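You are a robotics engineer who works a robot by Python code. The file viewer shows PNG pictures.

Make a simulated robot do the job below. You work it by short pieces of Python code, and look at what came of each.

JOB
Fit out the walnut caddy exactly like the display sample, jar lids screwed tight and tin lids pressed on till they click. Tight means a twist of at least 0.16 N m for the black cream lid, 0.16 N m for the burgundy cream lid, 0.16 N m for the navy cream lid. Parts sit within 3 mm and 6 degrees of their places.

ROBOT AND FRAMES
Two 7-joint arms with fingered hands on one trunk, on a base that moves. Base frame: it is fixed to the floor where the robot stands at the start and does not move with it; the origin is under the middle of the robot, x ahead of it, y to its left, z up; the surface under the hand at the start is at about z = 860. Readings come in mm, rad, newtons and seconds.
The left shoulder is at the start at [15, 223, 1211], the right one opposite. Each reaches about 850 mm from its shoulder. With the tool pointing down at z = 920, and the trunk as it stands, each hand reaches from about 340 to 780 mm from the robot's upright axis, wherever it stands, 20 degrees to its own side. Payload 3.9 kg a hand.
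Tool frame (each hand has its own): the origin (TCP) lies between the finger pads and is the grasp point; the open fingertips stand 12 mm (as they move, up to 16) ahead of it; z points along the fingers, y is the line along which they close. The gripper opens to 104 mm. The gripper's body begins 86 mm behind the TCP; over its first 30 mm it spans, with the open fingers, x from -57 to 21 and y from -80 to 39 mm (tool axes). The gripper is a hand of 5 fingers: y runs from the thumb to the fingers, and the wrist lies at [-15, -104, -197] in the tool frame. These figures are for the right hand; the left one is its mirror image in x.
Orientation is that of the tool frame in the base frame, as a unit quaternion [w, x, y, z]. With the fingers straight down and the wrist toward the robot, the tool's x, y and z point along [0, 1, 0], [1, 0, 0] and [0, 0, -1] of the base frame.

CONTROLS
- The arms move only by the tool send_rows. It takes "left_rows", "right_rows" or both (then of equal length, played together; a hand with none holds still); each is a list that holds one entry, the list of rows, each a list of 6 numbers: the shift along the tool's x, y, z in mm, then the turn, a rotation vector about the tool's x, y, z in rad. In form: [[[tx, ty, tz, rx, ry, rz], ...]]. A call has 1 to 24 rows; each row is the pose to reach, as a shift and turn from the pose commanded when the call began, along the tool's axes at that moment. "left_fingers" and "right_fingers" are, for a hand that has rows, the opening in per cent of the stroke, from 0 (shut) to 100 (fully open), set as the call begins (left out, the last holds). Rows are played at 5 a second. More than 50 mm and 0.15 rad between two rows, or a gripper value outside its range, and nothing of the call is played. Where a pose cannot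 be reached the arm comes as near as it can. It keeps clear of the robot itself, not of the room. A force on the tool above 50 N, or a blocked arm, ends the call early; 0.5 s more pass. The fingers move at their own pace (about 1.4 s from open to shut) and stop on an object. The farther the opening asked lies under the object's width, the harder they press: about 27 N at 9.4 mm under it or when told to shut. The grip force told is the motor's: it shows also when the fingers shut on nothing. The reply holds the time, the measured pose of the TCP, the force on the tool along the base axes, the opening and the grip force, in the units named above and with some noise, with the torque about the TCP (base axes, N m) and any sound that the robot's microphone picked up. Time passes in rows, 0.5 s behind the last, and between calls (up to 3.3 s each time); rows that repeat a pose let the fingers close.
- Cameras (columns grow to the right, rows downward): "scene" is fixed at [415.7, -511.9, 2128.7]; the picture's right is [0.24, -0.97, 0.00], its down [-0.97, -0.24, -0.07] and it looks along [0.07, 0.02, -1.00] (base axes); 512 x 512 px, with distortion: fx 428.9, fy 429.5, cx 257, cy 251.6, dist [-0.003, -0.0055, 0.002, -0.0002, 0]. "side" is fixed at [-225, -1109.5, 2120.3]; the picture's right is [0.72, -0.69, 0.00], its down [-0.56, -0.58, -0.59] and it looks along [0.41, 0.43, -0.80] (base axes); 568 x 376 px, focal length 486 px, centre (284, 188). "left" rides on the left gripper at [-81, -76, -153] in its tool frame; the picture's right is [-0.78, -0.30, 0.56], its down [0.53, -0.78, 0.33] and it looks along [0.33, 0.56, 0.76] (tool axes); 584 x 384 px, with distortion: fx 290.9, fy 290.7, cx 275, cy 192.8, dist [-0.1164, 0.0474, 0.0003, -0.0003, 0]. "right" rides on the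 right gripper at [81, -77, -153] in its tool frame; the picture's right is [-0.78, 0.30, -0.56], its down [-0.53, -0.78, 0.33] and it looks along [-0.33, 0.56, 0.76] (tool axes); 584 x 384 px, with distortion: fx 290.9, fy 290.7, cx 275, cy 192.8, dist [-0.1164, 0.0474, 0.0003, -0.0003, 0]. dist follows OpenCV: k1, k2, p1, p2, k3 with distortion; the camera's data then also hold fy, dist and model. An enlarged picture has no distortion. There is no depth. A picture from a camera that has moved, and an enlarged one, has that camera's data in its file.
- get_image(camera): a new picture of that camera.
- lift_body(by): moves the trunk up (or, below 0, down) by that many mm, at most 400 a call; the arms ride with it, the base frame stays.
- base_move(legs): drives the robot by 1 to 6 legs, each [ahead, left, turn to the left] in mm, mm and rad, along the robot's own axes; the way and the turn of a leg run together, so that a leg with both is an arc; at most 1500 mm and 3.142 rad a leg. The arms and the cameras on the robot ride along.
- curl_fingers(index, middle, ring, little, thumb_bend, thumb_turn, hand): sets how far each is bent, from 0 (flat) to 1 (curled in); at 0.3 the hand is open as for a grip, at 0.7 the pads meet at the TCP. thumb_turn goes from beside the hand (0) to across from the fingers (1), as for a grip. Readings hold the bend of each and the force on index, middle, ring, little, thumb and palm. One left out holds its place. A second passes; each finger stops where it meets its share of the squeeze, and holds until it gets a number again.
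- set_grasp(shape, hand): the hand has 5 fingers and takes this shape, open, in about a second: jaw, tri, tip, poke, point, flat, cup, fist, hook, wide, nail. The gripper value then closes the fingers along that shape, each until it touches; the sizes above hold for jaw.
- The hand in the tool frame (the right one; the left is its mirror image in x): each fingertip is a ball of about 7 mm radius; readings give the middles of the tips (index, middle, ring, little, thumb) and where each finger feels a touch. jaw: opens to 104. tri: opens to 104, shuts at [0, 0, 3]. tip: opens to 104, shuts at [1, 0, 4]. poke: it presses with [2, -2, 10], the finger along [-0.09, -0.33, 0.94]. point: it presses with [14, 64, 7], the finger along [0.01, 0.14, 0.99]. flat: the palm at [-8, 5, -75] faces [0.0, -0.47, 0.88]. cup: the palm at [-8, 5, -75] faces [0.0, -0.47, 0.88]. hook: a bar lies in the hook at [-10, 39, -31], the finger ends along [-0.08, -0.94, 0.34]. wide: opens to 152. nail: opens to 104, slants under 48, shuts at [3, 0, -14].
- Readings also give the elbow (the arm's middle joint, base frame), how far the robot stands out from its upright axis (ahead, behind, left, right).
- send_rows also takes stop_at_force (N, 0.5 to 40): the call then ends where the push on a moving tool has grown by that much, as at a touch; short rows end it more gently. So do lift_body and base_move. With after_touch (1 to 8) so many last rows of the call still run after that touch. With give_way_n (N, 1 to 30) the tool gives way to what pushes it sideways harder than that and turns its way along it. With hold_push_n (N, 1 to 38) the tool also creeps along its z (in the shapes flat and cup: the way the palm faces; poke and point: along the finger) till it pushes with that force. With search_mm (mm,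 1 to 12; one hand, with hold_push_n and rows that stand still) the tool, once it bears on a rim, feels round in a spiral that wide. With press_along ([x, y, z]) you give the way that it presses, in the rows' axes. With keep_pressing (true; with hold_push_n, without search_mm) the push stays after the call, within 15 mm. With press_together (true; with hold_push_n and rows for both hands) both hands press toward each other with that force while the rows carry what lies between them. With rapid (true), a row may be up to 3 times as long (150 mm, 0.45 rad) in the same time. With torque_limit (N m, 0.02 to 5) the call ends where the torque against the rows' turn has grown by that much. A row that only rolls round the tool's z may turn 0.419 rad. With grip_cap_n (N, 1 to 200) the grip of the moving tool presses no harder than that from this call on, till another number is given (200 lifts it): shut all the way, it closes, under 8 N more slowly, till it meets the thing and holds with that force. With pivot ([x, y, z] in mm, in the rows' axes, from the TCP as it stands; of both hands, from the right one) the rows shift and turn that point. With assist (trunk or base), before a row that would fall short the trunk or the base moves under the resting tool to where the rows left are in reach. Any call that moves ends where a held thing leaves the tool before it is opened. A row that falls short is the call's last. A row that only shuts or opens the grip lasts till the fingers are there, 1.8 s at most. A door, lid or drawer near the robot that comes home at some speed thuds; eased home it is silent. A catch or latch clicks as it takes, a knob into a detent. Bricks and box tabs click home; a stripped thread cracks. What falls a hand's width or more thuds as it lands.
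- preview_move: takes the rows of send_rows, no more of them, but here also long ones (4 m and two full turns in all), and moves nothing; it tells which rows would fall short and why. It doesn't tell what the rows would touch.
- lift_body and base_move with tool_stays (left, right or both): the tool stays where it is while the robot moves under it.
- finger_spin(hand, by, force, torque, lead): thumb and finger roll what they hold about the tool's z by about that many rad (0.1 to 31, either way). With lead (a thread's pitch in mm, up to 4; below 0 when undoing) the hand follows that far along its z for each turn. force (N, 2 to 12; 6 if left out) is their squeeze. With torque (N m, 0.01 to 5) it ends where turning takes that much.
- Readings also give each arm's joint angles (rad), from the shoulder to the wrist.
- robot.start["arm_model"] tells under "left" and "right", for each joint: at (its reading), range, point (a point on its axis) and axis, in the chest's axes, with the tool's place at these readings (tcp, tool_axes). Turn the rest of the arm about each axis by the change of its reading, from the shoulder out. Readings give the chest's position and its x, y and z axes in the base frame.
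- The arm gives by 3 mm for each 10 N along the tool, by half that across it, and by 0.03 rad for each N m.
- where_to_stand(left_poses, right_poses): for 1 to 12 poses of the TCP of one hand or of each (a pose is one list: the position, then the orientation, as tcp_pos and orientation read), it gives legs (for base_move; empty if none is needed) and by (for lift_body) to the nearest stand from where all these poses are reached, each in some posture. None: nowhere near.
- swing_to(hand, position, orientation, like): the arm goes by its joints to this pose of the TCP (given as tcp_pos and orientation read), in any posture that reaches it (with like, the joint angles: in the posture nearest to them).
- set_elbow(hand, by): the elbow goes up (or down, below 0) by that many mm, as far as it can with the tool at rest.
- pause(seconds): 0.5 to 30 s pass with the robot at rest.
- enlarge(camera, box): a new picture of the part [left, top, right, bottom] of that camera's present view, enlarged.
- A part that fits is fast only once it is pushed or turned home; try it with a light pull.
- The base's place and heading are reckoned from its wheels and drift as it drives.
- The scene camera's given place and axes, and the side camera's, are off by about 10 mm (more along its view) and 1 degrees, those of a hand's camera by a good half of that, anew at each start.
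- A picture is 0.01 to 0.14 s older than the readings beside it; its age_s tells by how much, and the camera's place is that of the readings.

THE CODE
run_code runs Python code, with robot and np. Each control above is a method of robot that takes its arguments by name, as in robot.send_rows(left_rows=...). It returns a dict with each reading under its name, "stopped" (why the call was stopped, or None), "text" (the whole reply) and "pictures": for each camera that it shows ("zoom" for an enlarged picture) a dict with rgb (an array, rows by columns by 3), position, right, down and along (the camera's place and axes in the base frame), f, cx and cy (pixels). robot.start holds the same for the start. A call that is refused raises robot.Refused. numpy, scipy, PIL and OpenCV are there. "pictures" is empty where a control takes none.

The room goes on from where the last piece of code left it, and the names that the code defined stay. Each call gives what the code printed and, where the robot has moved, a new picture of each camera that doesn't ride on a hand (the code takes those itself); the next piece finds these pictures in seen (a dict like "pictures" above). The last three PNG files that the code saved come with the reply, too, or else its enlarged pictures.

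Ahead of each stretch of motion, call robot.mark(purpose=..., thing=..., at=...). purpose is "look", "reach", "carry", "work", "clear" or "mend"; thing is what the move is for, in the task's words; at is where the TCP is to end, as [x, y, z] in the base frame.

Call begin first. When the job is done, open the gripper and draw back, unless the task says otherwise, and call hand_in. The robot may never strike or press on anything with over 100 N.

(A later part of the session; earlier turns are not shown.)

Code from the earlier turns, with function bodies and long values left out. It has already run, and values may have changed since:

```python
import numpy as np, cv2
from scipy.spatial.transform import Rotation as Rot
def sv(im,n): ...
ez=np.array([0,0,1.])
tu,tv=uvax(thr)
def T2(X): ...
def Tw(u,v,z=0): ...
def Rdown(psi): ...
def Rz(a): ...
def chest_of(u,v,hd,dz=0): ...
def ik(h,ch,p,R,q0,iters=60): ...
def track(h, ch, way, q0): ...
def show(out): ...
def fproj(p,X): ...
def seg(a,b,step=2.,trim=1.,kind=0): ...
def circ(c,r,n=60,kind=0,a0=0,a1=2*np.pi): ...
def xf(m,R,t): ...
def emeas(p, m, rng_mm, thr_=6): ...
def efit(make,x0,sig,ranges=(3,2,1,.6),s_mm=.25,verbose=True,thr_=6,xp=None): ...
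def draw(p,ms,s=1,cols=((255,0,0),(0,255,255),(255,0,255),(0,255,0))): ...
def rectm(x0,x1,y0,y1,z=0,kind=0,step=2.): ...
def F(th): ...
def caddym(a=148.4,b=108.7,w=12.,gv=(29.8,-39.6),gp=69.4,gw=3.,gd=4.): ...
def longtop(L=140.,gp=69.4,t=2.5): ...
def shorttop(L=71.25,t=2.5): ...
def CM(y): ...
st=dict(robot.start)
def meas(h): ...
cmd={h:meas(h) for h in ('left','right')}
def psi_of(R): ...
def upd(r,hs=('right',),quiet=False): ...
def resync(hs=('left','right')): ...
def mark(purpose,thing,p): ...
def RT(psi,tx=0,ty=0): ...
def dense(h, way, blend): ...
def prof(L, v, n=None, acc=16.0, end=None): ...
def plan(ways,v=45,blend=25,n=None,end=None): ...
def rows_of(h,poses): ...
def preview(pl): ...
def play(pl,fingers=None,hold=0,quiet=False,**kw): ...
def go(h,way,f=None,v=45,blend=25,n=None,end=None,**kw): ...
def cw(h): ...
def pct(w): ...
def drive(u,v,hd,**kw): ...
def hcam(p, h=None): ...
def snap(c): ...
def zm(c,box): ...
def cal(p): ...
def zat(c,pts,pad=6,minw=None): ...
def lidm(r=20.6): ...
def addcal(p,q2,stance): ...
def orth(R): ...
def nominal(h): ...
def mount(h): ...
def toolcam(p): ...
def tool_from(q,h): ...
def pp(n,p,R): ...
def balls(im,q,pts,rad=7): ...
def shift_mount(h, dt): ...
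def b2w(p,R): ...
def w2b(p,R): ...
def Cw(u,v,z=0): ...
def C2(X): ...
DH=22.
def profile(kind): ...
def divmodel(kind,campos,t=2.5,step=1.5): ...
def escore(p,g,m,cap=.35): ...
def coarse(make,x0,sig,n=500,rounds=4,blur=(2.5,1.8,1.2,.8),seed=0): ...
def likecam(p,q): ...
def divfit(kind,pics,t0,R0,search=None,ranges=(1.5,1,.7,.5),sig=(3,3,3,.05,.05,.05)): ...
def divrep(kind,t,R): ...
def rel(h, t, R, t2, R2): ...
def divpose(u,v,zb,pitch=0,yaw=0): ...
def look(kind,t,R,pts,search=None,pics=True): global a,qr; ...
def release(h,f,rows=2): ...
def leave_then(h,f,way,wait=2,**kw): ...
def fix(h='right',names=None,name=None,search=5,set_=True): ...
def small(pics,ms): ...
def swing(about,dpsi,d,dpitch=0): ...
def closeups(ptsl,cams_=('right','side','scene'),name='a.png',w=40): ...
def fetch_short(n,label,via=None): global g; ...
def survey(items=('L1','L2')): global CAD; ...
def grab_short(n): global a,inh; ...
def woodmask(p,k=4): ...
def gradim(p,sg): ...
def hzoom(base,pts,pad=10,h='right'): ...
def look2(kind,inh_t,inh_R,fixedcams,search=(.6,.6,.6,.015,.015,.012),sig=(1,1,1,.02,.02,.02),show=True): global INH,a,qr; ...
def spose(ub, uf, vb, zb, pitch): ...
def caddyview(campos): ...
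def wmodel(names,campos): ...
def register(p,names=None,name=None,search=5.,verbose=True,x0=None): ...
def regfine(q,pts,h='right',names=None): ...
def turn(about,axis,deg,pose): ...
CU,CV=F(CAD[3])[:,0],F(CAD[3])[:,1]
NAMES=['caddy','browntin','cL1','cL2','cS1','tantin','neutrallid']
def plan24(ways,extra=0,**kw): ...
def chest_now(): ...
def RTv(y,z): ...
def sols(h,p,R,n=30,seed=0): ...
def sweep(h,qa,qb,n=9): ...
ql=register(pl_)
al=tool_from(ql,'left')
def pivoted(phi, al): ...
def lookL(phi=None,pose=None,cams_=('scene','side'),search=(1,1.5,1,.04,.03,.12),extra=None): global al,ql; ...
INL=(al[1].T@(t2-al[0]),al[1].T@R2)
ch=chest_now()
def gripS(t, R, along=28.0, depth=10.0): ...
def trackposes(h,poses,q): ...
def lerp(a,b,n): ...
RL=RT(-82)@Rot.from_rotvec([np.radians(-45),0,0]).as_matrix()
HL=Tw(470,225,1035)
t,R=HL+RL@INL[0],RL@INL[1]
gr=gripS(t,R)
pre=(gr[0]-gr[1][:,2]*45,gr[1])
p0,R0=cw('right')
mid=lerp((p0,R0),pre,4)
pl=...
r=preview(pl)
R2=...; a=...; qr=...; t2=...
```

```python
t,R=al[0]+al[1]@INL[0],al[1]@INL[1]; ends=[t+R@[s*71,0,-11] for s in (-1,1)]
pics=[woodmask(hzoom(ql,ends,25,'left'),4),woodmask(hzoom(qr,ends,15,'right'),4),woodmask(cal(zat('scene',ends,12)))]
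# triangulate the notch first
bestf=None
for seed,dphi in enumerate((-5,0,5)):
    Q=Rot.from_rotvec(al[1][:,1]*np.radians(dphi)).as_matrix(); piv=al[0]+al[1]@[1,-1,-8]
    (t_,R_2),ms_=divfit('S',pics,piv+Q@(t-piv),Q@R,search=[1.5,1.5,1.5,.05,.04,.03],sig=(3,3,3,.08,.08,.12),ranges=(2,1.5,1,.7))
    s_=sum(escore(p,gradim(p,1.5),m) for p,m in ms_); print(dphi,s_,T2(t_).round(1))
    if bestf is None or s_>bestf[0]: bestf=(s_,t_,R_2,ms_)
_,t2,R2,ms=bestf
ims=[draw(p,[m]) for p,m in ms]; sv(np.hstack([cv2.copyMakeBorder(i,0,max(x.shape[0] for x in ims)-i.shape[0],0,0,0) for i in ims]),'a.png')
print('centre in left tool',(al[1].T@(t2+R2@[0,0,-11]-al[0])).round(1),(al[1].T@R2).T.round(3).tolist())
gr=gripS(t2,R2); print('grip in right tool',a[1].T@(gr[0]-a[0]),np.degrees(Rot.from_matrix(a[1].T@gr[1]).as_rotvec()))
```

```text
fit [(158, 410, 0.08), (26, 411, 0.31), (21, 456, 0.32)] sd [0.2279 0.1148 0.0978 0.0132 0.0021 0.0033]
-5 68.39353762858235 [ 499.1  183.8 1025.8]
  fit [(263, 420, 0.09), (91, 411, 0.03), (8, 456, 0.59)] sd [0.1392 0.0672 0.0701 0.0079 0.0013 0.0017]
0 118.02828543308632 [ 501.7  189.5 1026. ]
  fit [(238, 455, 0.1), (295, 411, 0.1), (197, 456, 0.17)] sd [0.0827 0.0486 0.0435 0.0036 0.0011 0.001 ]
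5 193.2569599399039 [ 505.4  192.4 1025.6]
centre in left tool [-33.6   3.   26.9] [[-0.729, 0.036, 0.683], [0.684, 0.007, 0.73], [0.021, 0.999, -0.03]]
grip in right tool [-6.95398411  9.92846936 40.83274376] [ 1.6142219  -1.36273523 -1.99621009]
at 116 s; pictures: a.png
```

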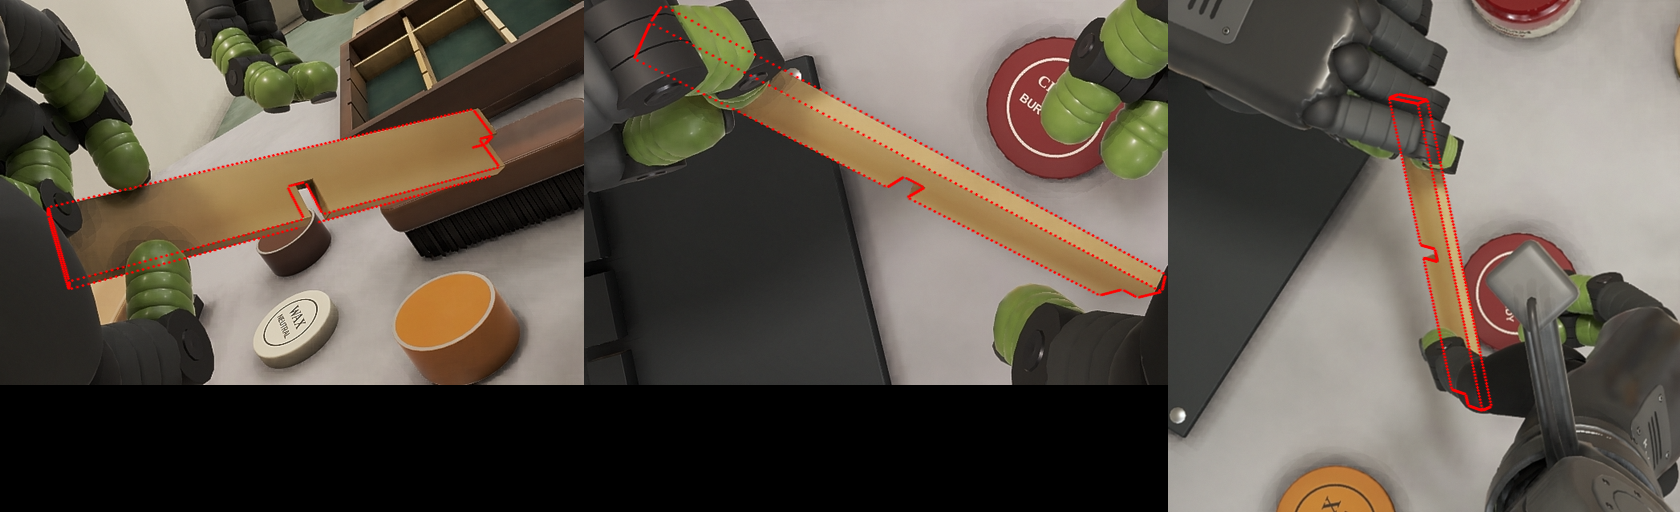

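```python
cmd['right']=w2b(*a)
gr=gripS(t2,R2,along=30,depth=10.5)
go('right',[(gr[0]-gr[1][:,2]*22,gr[1]),gr],f=20,v=16,blend=8,hold=1)
print(st['right_fingertips'],st.get('right_touch'),st.get('left_touch'))
pr=snap('right'); qr=register(pr); a=tool_from(qr,'right'); pp('right actual',*a); pp('right cmd',*cw('right'))
ends=[t2+R2@[s*71,0,-11] for s in (-1,1)]
pics=[woodmask(hzoom(qr,ends,15,'right'),4),woodmask(cal(zat('scene',ends,12)))]
(t3,R3),ms=divfit('S',pics,t2,R2,search=[1,1,1,.02,.02,.02])
print('divider top centre in right tool',(a[1].T@(t3-a[0])).round(1),np.degrees(Rot.from_matrix(a[1].T@R3@np.diag([-1,1,-1.])).as_rotvec()).round(1))
pl_=snap('left')
sv(np.hstack([draw(pics[0],[ms[0][1]]),zm('left',[220,130,460,290])['rgb']]),'a.png')
```

```text
t=117.5 stopped: None ["right joints allow a turn about the tool's z of: [1.92, -1.396]"]
  right T [ 520.7  170.9 1007.5] psi -29.70 tilt [ 6.18 38.73] F [0.3, -0.9, -0.1] Tq [0.02, 0.01, -0.02] w 21.7 grip 0.0 [0.1, 0.1, 0.1, 0.0, 0.1, 0.0]
[[7.7, 17.0, 2.9], [-9.3, 17.5, 4.1], [-24.5, -7.2, -54.5], [-37.2, -7.6, -62.3], [0.0, -18.0, 2.5]] [[8.9, 4.1, 4.1], [-8.8, 3.8, 4.6], None, None, [0.2, -1.3, 3.2]] [[1.1, 9.9, -8.7], None, None, None, [1.1, -11.8, -6.9]]
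  fit [(504, 1011, 0.14)] sd [1.926e-01 2.954e-01 9.990e-02 7.000e-04 5.000e-04 2.000e-04]
  cam shift T [ 0.7   3.47 -0.51] rot deg T [0.07 0.11 0.07]
right actual T [ 519.8   173.5  1006.13] psi -29.69 tilt(u,v) [-38.71  -6.56]
right cmd T [ 519.13  172.06 1007.19] psi -29.51 tilt(u,v) [-38.65  -6.7 ]
  fit [(238, 411, 0.06), (220, 456, 0.11)] sd [0.2194 0.2442 0.4521 0.0035 0.0073 0.0036]
divider top centre in right tool [28.9 -0.2 -3.2] [-0.8  1.1 -0.5]
at 118 s; pictures: scene, side, a.png
```

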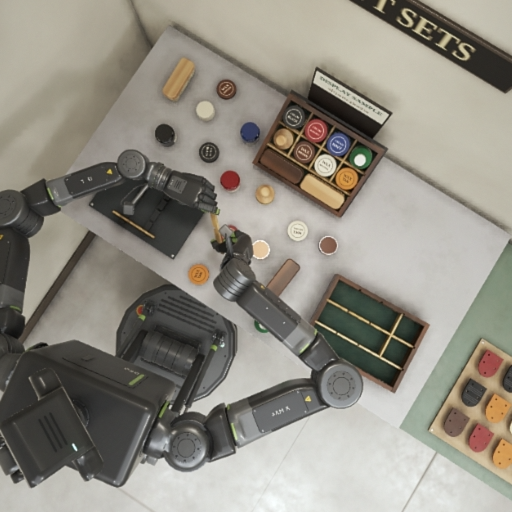

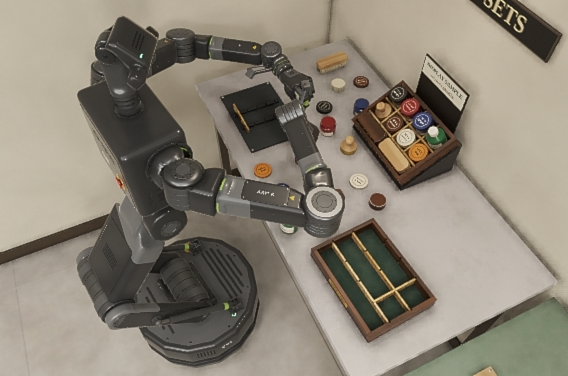

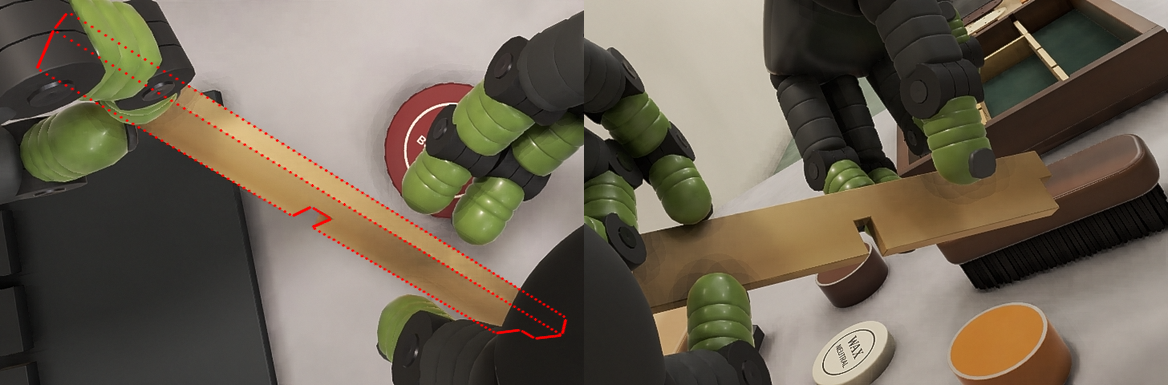

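```python
p0,R0=cw('right')
play({'right':[w2b(p0+R0@[0,0,2.5],R0)]},quiet=True)
st['right_touch']=None
play({'right':[cmd['right']]},{'right':0},hold=2,grip_cap_n=16); print(st['right_fingertips'],st.get('right_touch'),st.get('left_touch'),st['left_finger forces'],st['left_force'])
pr=snap('right'); qr=register(pr); a=tool_from(qr,'right'); pp('right actual',*a)
pics=[woodmask(hzoom(qr,ends,15,'right'),4),woodmask(cal(zat('scene',ends,12)))]
(t3,R3),ms=divfit('S',pics,t3,R3,search=[1,1,1,.02,.02,.02])
print('divider top centre in right tool',(a[1].T@(t3-a[0])).round(1),np.degrees(Rot.from_matrix(a[1].T@R3@np.diag([-1,1,-1.])).as_rotvec()).round(1))
sv(np.hstack([draw(pics[0],[ms[0][1]]),zm('left',[220,130,460,290])['rgb']]),'a.png')
```

```text
t=120.0 stopped: None ["right joints allow a turn about the tool's z of: [1.222, -1.396]"]
  right T [ 519.3  169.6 1004.3] psi -29.70 tilt [ 6.18 38.73] F [0.2, -0.4, 0.3] Tq [-0.01, 0.01, -0.03] w 0.0 grip 16.4 [8.0, 7.2, 0.0, 0.0, 15.3, 0.1]
[[10.4, 4.6, 3.8], [-9.6, 5.2, 3.7], [-24.7, -7.3, -63.3], [-35.7, -8.0, -67.8], [-0.2, -10.3, 2.5]] [[10.0, 0.4, 3.8], [-10.0, -0.3, 4.0], None, None, [-0.3, -5.0, 3.3]] [[1.3, 9.8, -7.2], None, None, None, [1.7, -11.8, -6.7]] [5.2, 0.1, 0.0, 0.0, 5.4, 0.0] [1.2, -0.1, -0.6]
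  fit [(445, 967, 0.14)] sd [1.990e-01 3.057e-01 1.173e-01 8.000e-04 6.000e-04 3.000e-04]
  cam shift T [1.48 4.06 1.18] rot deg T [ 0.12 -0.08  0.02]
right actual T [ 517.87  173.5  1004.45] psi -29.74 tilt(u,v) [-38.57  -6.61]
  fit [(204, 411, 0.09), (237, 456, 0.07)] sd [0.239  0.2466 0.4673 0.0037 0.006  0.003 ]
divider top centre in right tool [29.  -1.9 -6.3] [-0.5  1.   1.2]
at 120 s; pictures: scene, side, a.png
```

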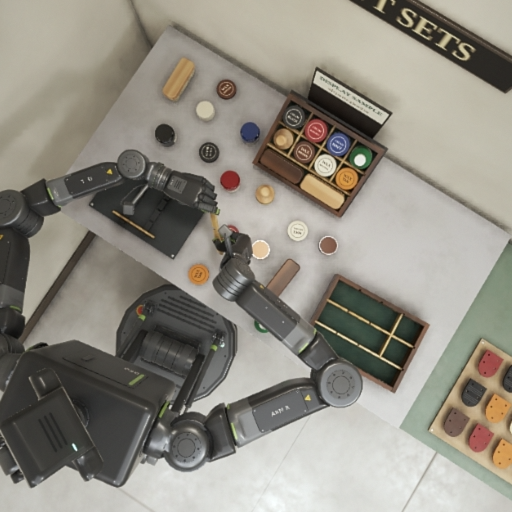

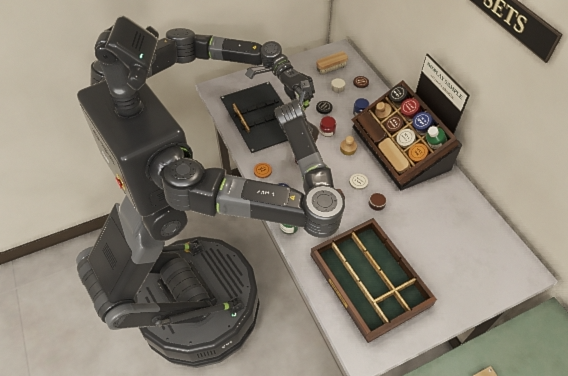

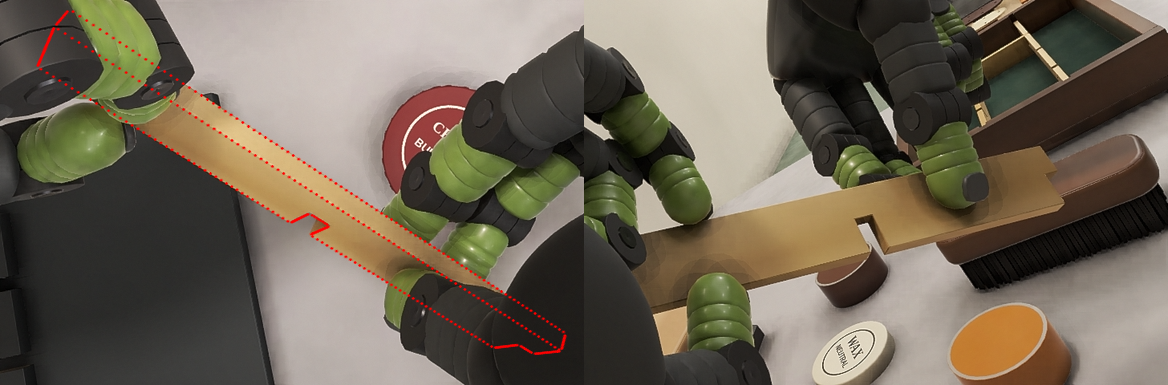

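```python
cmd['right']=w2b(*a); cmd['left']=w2b(*al)
inh=np.array([29,-2.3,-6.3]); Rin=np.diag([-1,1,-1.])
mark('clear','short divider',al[0]-al[1][:,2]*60)
play({'left':[cmd['left']]*2+plan({'left':[(al[0]-al[1][:,2]*55+al[1][:,0]*15,al[1])]},v=25)['left']},{'left':pct(46)},grip_cap_n=16)
print(st['right_finger forces'],st.get('right_touch'))
assert min(st['right_finger forces'][0],st['right_finger forces'][4])>3
tg=spose(0,0,98.5,8,-3); Rp=tg[1]@Rin.T; hov=tg[0]-Rp@inh-(4*tu-2*tv-1*ez)
pl=plan24({'right':[(Tw(720,200,985),lerp(cw('right'),(hov,Rp),2)[0][1]),(hov+[0,0,22]-25*tu,Rp),(hov,Rp)],'left':[(Tw(260,270,1085),RT(-50)),(Tw(100,320,1075),RT(-15))]},blend=20,v=38)
r=preview(pl)
if 'every row is in reach' in r['text']:
    mark('carry','second short divider',Cw(0,0,-15))
    r=play(pl); print(st['right_joint angles'],st['left_joint angles'],T2(st['left_elbow']).round(0),st.get('right_touch'))
    dt,dR,pics,ms=look2('S',inh,Rin,['scene','side'],search=(1,1,1,.03,.03,.04),sig=(2,2,2,.04,.05,.05))
```

```text
t=123.4 stopped: None ["left joints allow a turn about the tool's z of: [5.236, -1.745]"]
  left T [ 433.6  231.4 1074.1] psi -81.89 tilt [ -7.84 -39.68] F [0.1, 0.3, 0.3] Tq [0.03, 0.02, 0.0] w 44.2 grip 0.0 [0.1, 0.0, 0.1, 0.0, 0.0, 0.0]
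[8.1, 7.2, 0.1, 0.1, 15.3, 0.1] [[7.8, 0.9, 4.1], [-10.0, 0.2, 3.7], None, None, [-1.2, -5.0, 3.4]]
preview 16 rows: every row is in reach
left fingertips at the last pose, as now bent (base frame): [[821.0, -60.0, 1095.0], [798.0, -33.0, 1128.0], [804.0, -18.0, 1136.0], [810.0, -8.0, 1143.0], [770.0, -26.0, 1095.0]]
right fingertips at the last pose, as now bent (base frame): [[373.0, -847.0, 929.0], [356.0, -841.0, 930.0], [347.0, -831.0, 1001.0], [336.0, -826.0, 1007.0], [370.0, -830.0, 931.0]]
t=127.9 stopped: None ["left joints allow a turn about the tool's z of: [0.524, 0.0]", "right joints allow a turn about the tool's z of: [1.396, -4.363]"]
  right T [994.6 172.1 928.9] psi -86.82 tilt [-2.87  0.98] F [-0.5, 0.2, 0.3] Tq [0.0, 0.01, -0.02] w 0.0 grip 16.2 [7.9, 7.4, 0.1, 0.0, 15.5, 0.0]
  left T [ 101.7  319.5 1076.2] psi -15.01 tilt [-0.2  -0.11] F [-0.6, -0.1, 1.0] Tq [0.0, 0.0, 0.03] w 44.2 grip 0.1 [0.0, 0.0, 0.0, 0.0, 0.0, 0.0]
[1.435, 1.435, -1.635, 1.784, 0.956, -1.709, 2.047] [1.951, 0.661, -2.073, 1.012, -1.049, 0.864, 2.918] [  49.  -78. 1292.] [[8.6, 0.2, 4.0], [-9.6, 0.7, 4.3], None, None, [-1.8, -5.4, 3.1]]
  fit [(202, 411, 0.05), (189, 421, 0.02), (180, 453, 0.07)] sd [0.0637 0.0424 0.0859 0.0027 0.0019 0.0007]
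  bottom ends (caddy u,v,z): [ 4.02 97.37 10.84] [ -0.96 -45.07  15.2 ] top centre [ 2.71 26.78 34.98] rot(uvz) deg [ -3.73   1.06 -92.02] lean -3.00
  actual T [999.85 172.95 928.86] psi -86.81 tilt(u,v) [-0.17 -3.29]
  cmd    T [993.49 176.92 930.64] psi -86.70 tilt(u,v) [ 0.17 -2.99]
  in hand [29.28 -1.93 -8.51] [2.73 1.58 1.86]
at 128 s; pictures: scene, side, a.png
```

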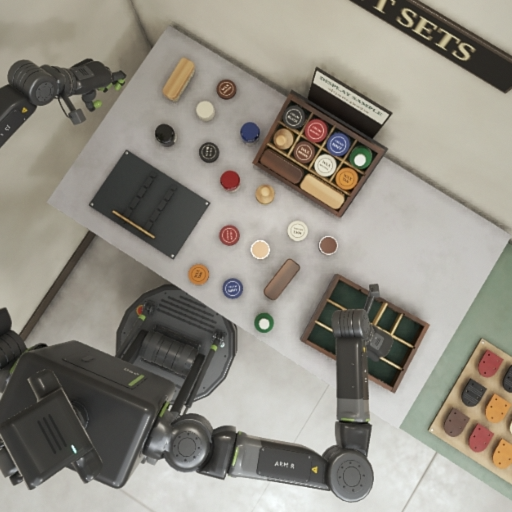

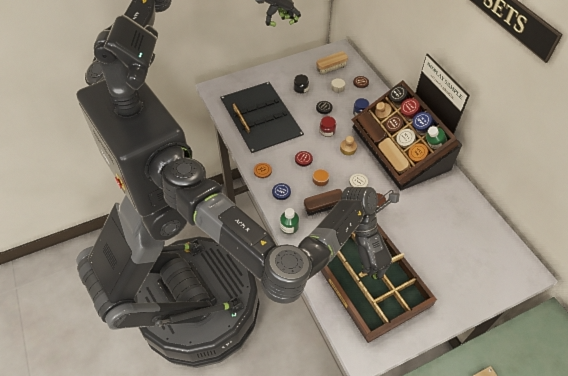

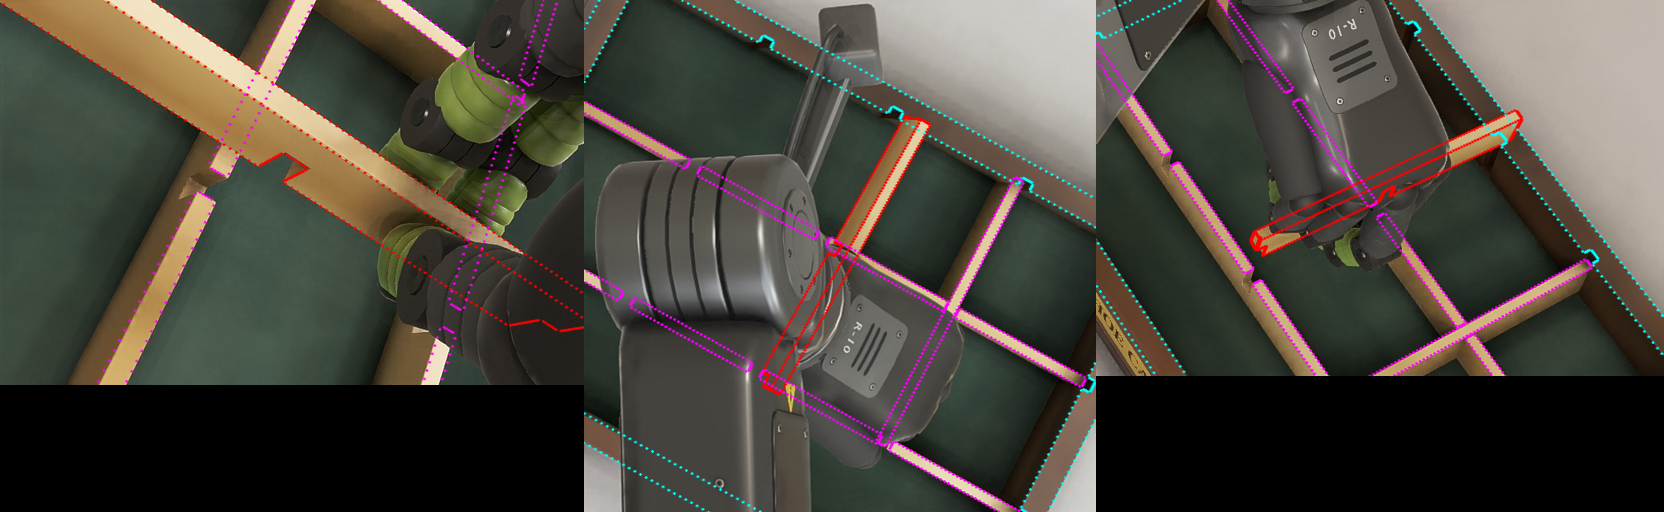

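```python
def look2(kind,inh_t,inh_R,fixedcams,search=(.6,.6,.6,.015,.015,.012),sig=(1.5,1.5,1.5,.03,.03,.03),show=True):
    global a,qr,INH
    pr=snap('right'); qr=register(pr,names=NAMES,search=5,verbose=False); a=tool_from(qr,'right')
    t,R=a[0]+a[1]@inh_t,a[1]@inh_R; L=71.3; ends=[t+R@[s*L,0,z] for s in (-1,1) for z in (0,-DH)]
    qr,qz=regfine(qr,[a[0]+a[1]@[100,0,-8],a[0]+a[1]@[100,0,25],a[0]+a[1]@[10,0,25]]); a=tool_from(qr,'right'); t,R=a[0]+a[1]@inh_t,a[1]@inh_R
    pics=[woodmask(qz,6)]+[woodmask(cal(zat(c,ends,6))) for c in fixedcams]
    (t2,R2),ms=divfit(kind,pics,t,R,search=list(search),sig=sig); divrep(kind,t2,R2); pp('  actual',*a); pp('  cmd   ',*cw('right'))
    INH=(a[1].T@(t2-a[0]),a[1].T@R2); print('  in hand',INH[0].round(2),np.degrees(Rot.from_matrix(INH[1]@inh_R.T).as_rotvec()).round(2))
    ims=[draw(p,[m],1) for p,m in ms]
    if show: sv(np.hstack([i[(i.shape[0]-376)//2:][:376] for i in ims]),'a.png')
    return t2,R2,pics,ms
cmd['right']=w2b(*a)
w=rel('right',dt,dR,*spose(-.1,0,99.3,1.8,-2))
go('right',[w],n=3,blend=0,hold=1)
dt,dR,pics,ms=look2('S',*INH,['scene','side'])
```

```text
t=129.0 stopped: None ["right joints allow a turn about the tool's z of: [1.222, -4.538]"]
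  right T [993.9 175.6 918.6] psi -84.55 tilt [-3.8  -1.86] F [-0.7, -0.1, 0.0] Tq [0.02, -0.01, -0.01] w 0.0 grip 16.0 [7.9, 7.5, 0.1, 0.0, 15.5, 0.0]
  fit [(292, 411, 0.02), (209, 421, 0.05), (192, 453, 0.12)] sd [0.0493 0.0439 0.085  0.0026 0.0018 0.0007]
  bottom ends (caddy u,v,z): [-0.57 98.25  1.36] [ -0.41 -44.25   6.6 ] top centre [-0.49 27.81 25.97] rot(uvz) deg [ -1.66  -1.65 -89.92] lean -0.01
  actual T [998.06 173.94 920.15] psi -84.66 tilt(u,v) [ 2.97 -3.35]
  cmd    T [998.43 174.96 920.45] psi -84.66 tilt(u,v) [ 2.96 -3.36]
  in hand [29.28 -1.94 -8.49] [ 0.02 -0.11 -0.03]
at 129 s; pictures: scene, side, a.png
```

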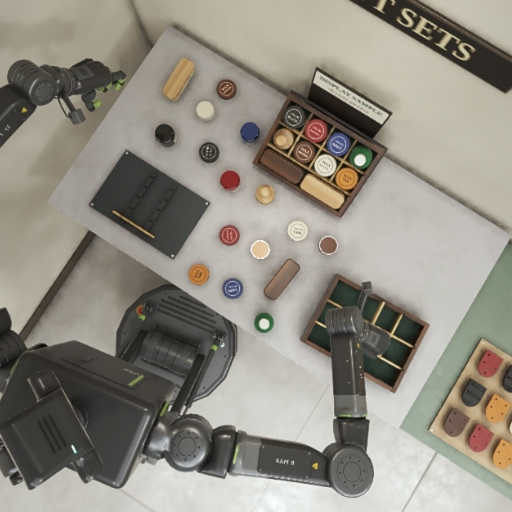

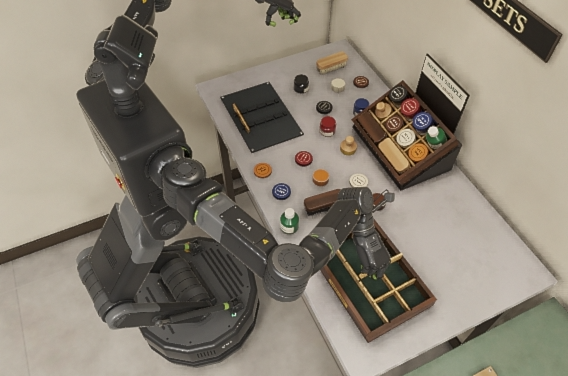

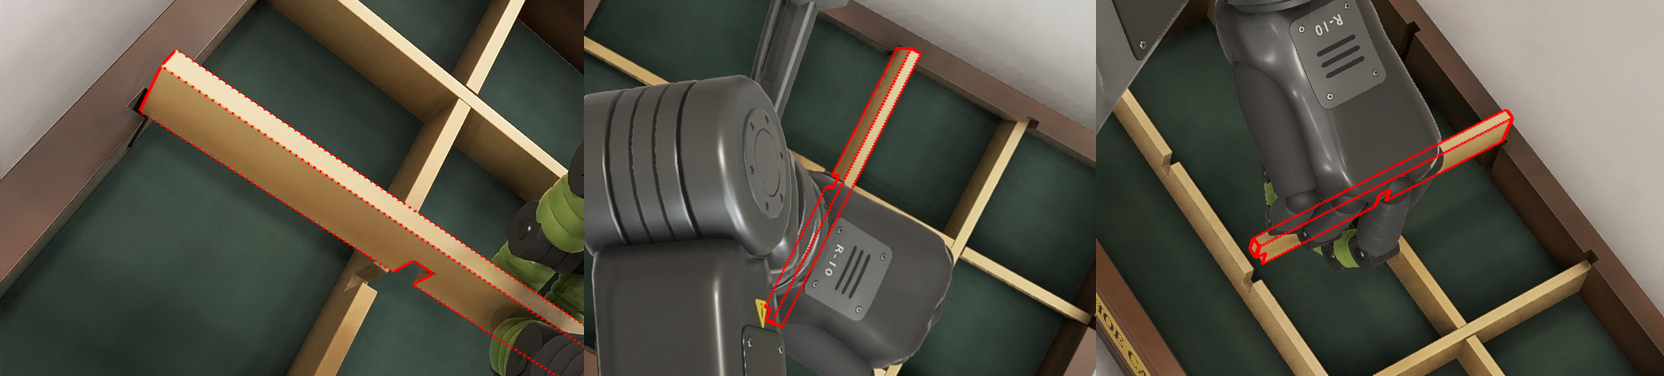

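```python
cmd['right']=w2b(*a)
mark('work','second short divider',Cw(0,0,-18))
ws=[rel('right',dt,dR,*spose(*s)) for s in [(-.25,-.3,98.7,0.2,-2),(-.15,-.2,99.1,-2,-1.7),(-.15,-.1,99.7,-4.5,-.9),(-.15,-.1,100.3,-6.5,0)]]
play({'right':[w2b(*w) for w in ws]},hold=1)
dt,dR,pics,ms=look2('S',*INH,['scene','side'],search=(.6,.6,.8,.015,.03,.015))
```

```text
t=130.2 stopped: None ["right joints allow a turn about the tool's z of: [1.222, -4.538]"]
  right T [994.6 176.3 907.5] psi -84.47 tilt [-1.79 -2.44] F [0.0, 0.4, 0.3] Tq [0.0, -0.01, -0.03] w 0.0 grip 16.1 [7.9, 7.5, 0.0, 0.0, 15.5, 0.0]
  fit [(287, 411, 0.03), (206, 411, 0.04), (201, 453, 0.07)] sd [0.0484 0.0411 0.0827 0.0026 0.0018 0.0007]
  bottom ends (caddy u,v,z): [  0.26 100.61  -4.84] [  0.73 -41.98  -6.14] top centre [ 0.59 29.12 16.51] rot(uvz) deg [  0.23   0.59 -89.81] lean -0.23
  actual T [999.13 175.71 909.18] psi -84.73 tilt(u,v) [ 2.66 -1.22]
  cmd    T [998.32 175.41 908.6 ] psi -84.81 tilt(u,v) [ 2.85 -1.26]
  in hand [29.14 -2.04 -8.89] [ 0.02  0.49 -0.07]
at 130 s; pictures: scene, side, a.png
```

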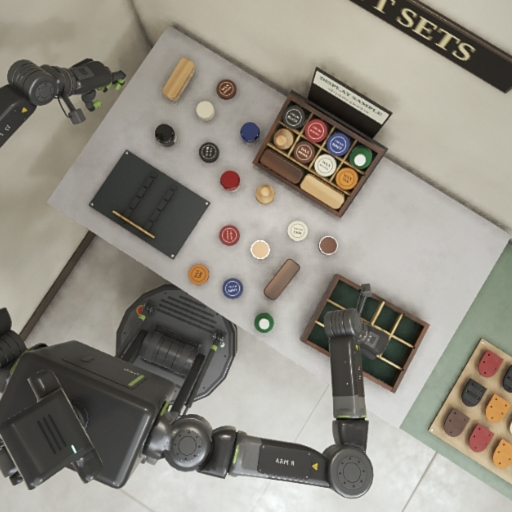

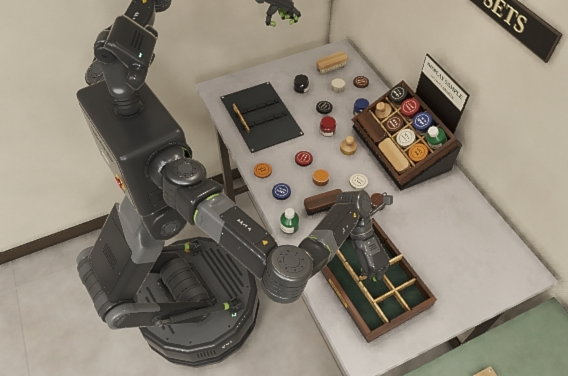

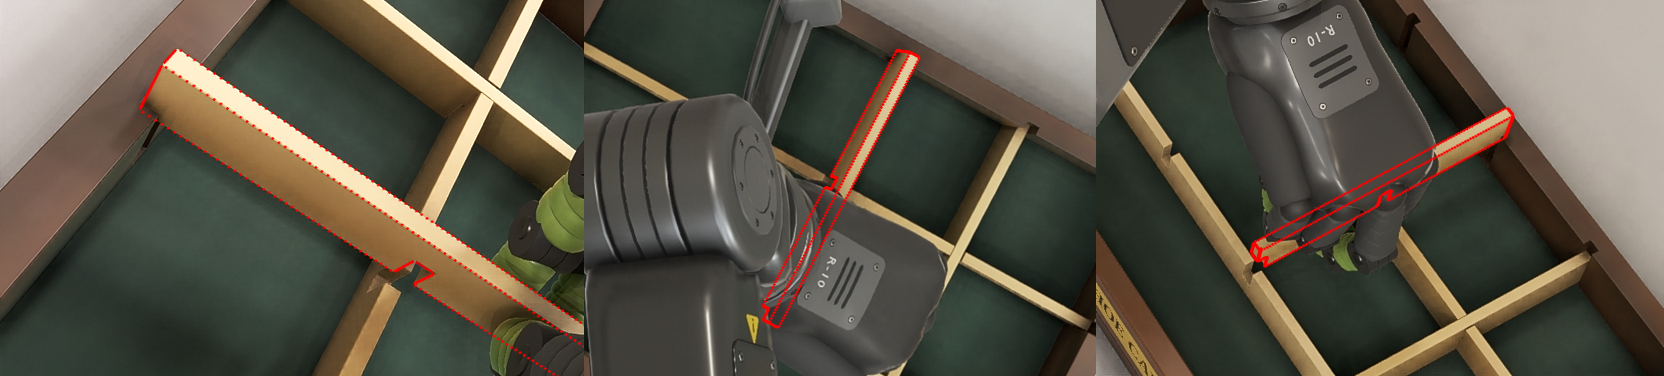

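```python
cmd['right']=w2b(*a)
ws=[rel('right',dt,dR,*spose(*s)) for s in [(-.3,0.1,100.6,-6.3,0.3),(-.4,-.1,100.6,-9.5,.2),(-.4,-.1,100.6,-13,.2),(-.4,-.1,100.6,-16,.2),(-.4,-.1,100.6,-18,.2)]]
play({'right':[w2b(*w) for w in ws]},stop_at_force=3)
dt,dR,pics,ms=look2('S',*INH,['scene','side'],search=(.6,.6,.8,.015,.03,.015))
closeups([Cw(0,-39,-10),Cw(0,29.8,-10)],cams_=('right','side'),w=30,name='b.png')
```

```text
t=131.5 stopped: None ["right joints allow a turn about the tool's z of: [1.222, -4.538]"]
  right T [993.1 175.1 895.6] psi -85.16 tilt [-2.37 -2.36] F [-0.6, 0.3, -0.8] Tq [0.02, 0.04, 0.03] w 0.2 grip 16.0 [8.4, 7.4, 0.0, 0.0, 15.7, 0.0]
  fit [(231, 411, 0.03), (167, 421, 0.13), (164, 453, 0.1)] sd [0.0642 0.049  0.0962 0.003  0.0021 0.0008]
  bottom ends (caddy u,v,z): [ -0.63 101.06 -17.06] [  0.55 -41.5  -19.9 ] top centre [ 0.03 29.34  3.51] rot(uvz) deg [  0.75   1.04 -89.52] lean -0.18
  actual T [998.04 176.   897.09] psi -85.31 tilt(u,v) [ 2.94 -1.75]
  cmd    T [998.29 175.72 896.6 ] psi -84.79 tilt(u,v) [ 2.91 -1.53]
  in hand [28.93 -1.83 -8.24] [ 0.16  1.18 -0.84]
at 132 s; pictures: scene, side, a.png, b.png
```

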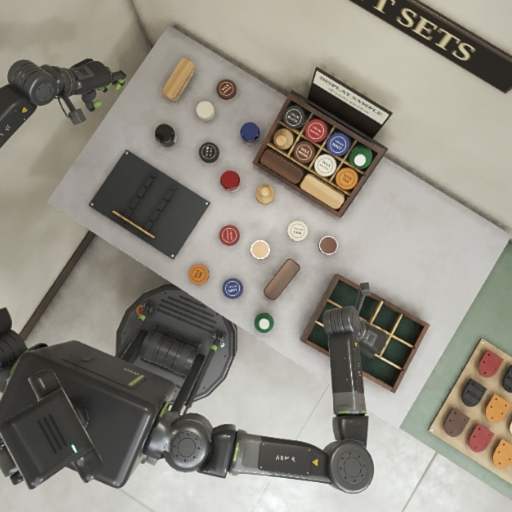

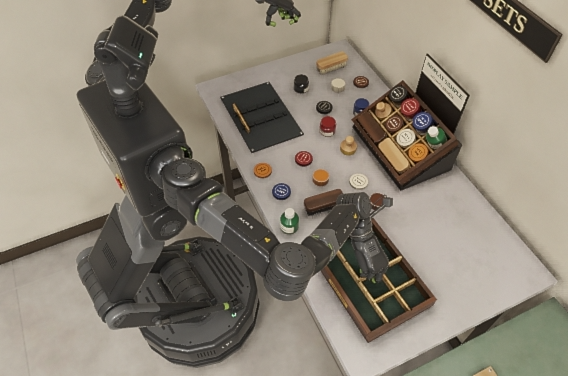

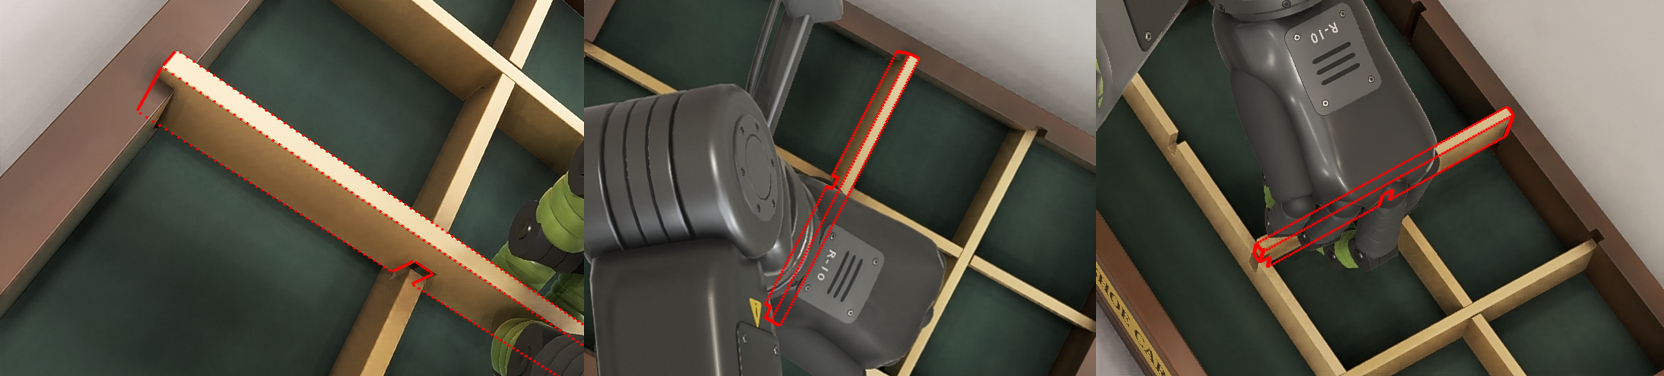

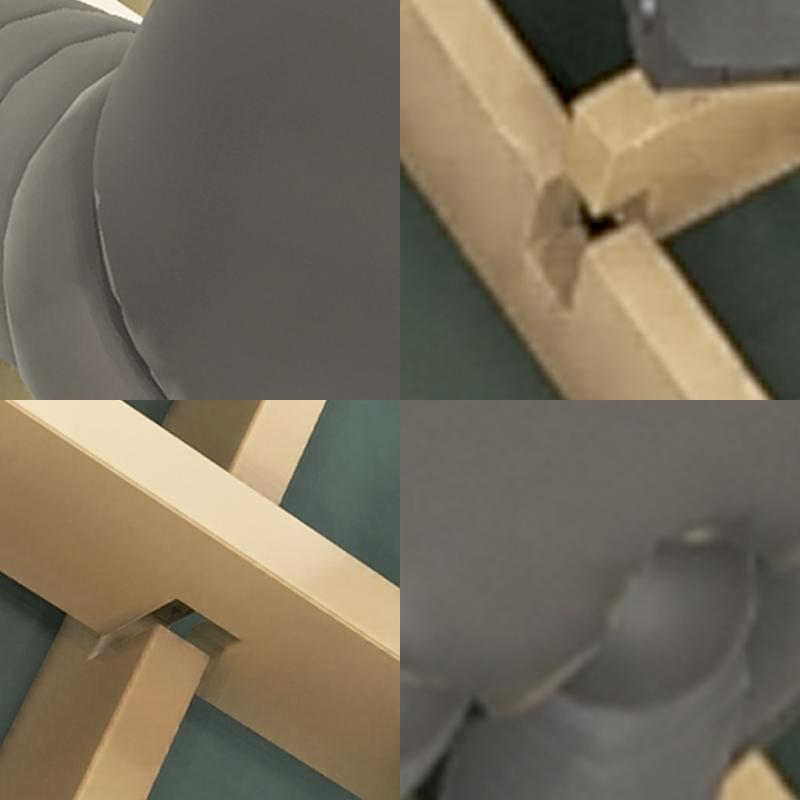

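```python
cmd['right']=w2b(*a)
ws=[rel('right',dt,dR,*spose(*s)) for s in [(-.7,.35,101,-18,1.1),(-.8,.1,100.9,-19.3,1.1),(-.9,-.3,100.8,-20.6,1.0),(-.9,-.4,100.8,-22.5,.8),(-.8,-.3,100.7,-26,.4),(-.7,-.2,100.7,-29.5,0),(-.7,-.2,100.7,-32,-.2),(-.7,-.2,100.7,-34,-.2)]]
play({'right':[w2b(*w) for w in ws]},stop_at_force=6)
print(st.get('right_touch'))
dt,dR,pics,ms=look2('S',*INH,['scene','side'],search=(.6,.6,.8,.015,.03,.015),show=False)
closeups([Cw(0,-39,-10),Cw(0,29.8,-10)],cams_=('right','side'),w=30,name='b.png')
```

```text
t=133.5 stopped: stopped in row 7 (right hand): the force on the tool changed by as much as was asked; the commanded pose now lies on the row's line, as far along as the tool got ["right joints allow a turn about the tool's z of: [1.222, -4.538]", "stopped in row 7 (right hand): the force on the tool changed by as much as was asked; the commanded pose now lies on the row's line, as far along as the tool got"]
  right T [992.5 175.4 890.1] psi -85.02 tilt [-3.18 -2.38] F [-0.6, 0.5, 2.3] Tq [0.0, 0.06, -0.02] w 1.0 grip 16.3 [8.9, 8.3, 0.1, 0.0, 17.0, 0.0]
[[9.2, 0.2, 3.1], [-10.0, -0.1, 2.9], None, None, [-0.2, -4.8, 3.1]]
  fit [(201, 411, 0.05), (92, 411, 0.34), (161, 453, 0.23)] sd [0.0751 0.0594 0.109  0.0039 0.0023 0.0009]
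  bottom ends (caddy u,v,z): [ -0.39  98.39 -29.58] [  2.2  -44.14 -25.91] top centre [ 0.4  27.68 -5.76] rot(uvz) deg [ -0.13  -2.16 -88.93] lean 1.29
  actual T [998.84 175.33 889.12] psi -85.16 tilt(u,v) [ 3.55 -2.44]
  cmd    T [992.55 175.44 890.1 ] psi -85.02 tilt(u,v) [ 3.28 -2.23]
  in hand [27.95 -2.17 -7.31] [-0.91 -1.86 -0.52]
at 133 s; pictures: scene, side, b.png
```

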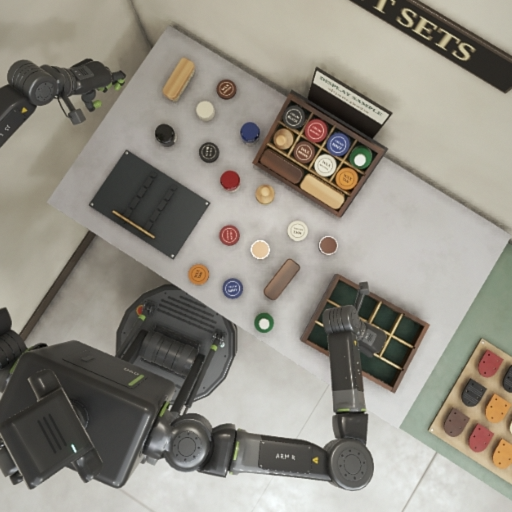

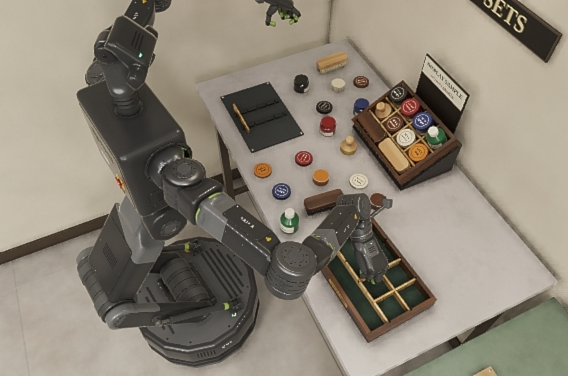

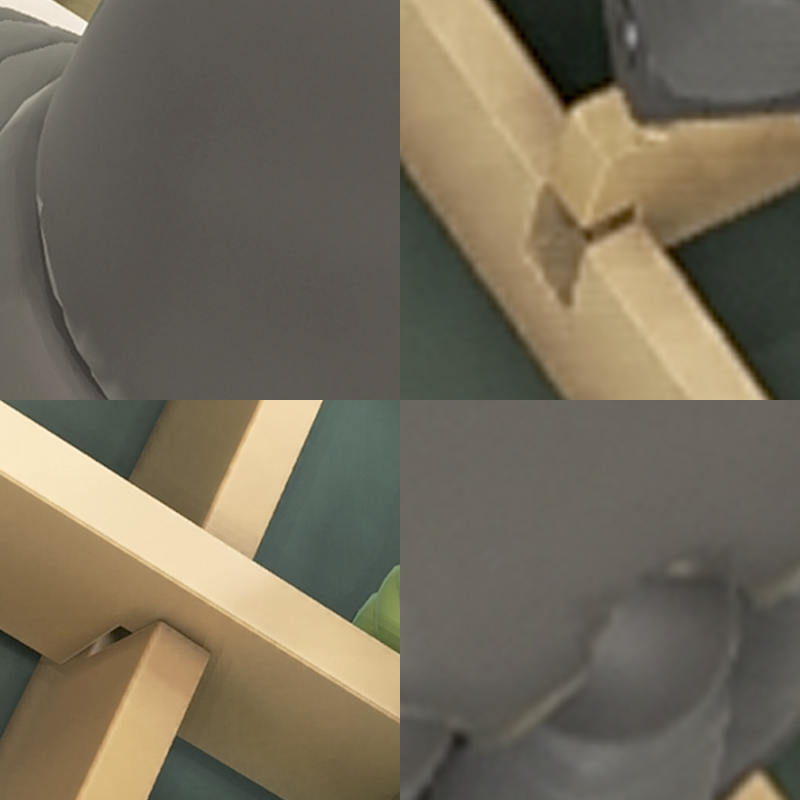

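```python
p0,R0=cw('right'); gp=p0+R0@[0,0,3]
ws=[]
for k in range(1,7):
    p,R=turn(gp,ez,.12*k,(p0,R0)); ws.append((p+.22*k*CU-[0,0,.12*k],R))
play({'right':[w2b(*w) for w in ws]},hold=1)
pr=snap('right'); qr=register(pr,names=NAMES,verbose=False); a=tool_from(qr,'right'); pp('actual',*a)
closeups([Cw(0,-39,-10),Cw(0,29.8,-10)],cams_=('right','side'),w=30,name='b.png')
```

```text
t=135.1 stopped: None ["right joints allow a turn about the tool's z of: [1.222, -4.538]"]
  right T [992.7 175.7 889.9] psi -84.56 tilt [-3.3  -2.49] F [-1.4, 1.5, 3.2] Tq [0.03, 0.04, -0.03] w 0.5 grip 16.5 [9.9, 6.1, 0.0, 0.0, 16.4, 0.1]
actual T [998.94 175.29 889.03] psi -84.53 tilt(u,v) [ 3.49 -2.42]
at 135 s; pictures: scene, side, b.png
```

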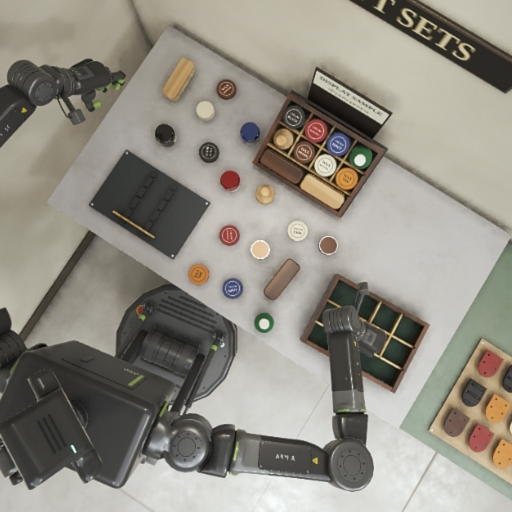

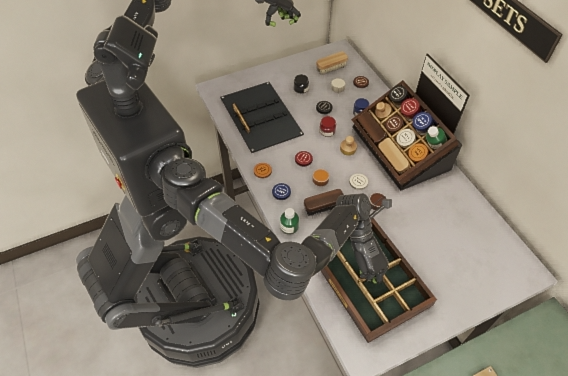

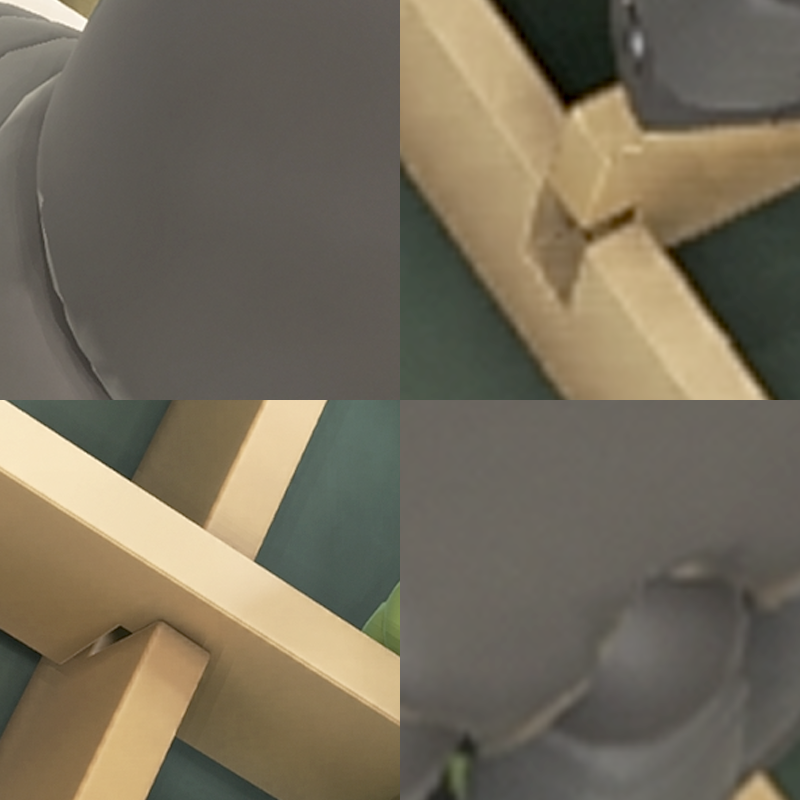

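```python
p0,R0=cw('right'); gp=p0+R0@[0,0,3]
ws=[]
for du,dv,dz,pit in [(0,-.3,1.2,.8),(0,-.5,2.2,1.8),(.2,-.5,2.6,2.6),(.5,-.5,2.4,3.1),(.8,-.5,2.0,3.4),(1.0,-.5,1.5,3.6)]:
    p,R=turn(gp,CU,pit,(p0,R0)); ws.append((p+du*CU+dv*CV+[0,0,dz],R))
play({'right':[w2b(*w) for w in ws]},hold=1)
pr=snap('right'); qr=register(pr,names=NAMES,verbose=False); a=tool_from(qr,'right'); pp('actual',*a)
closeups([Cw(0,-39,-10),Cw(0,29.8,-10)],cams_=('right','side'),w=30,name='b.png')
```

```text
t=136.5 stopped: None ["right joints allow a turn about the tool's z of: [1.222, -1.396]"]
  right T [994.  175.1 890.2] psi -84.77 tilt [-0.07 -3.45] F [-0.6, 3.0, 0.8] Tq [0.02, -0.01, -0.03] w 0.0 grip 16.0 [8.3, 6.0, 0.1, 0.0, 16.6, 0.1]
actual T [999.34 175.55 890.27] psi -84.89 tilt(u,v) [3.41 0.83]
at 137 s; pictures: scene, side, b.png
```

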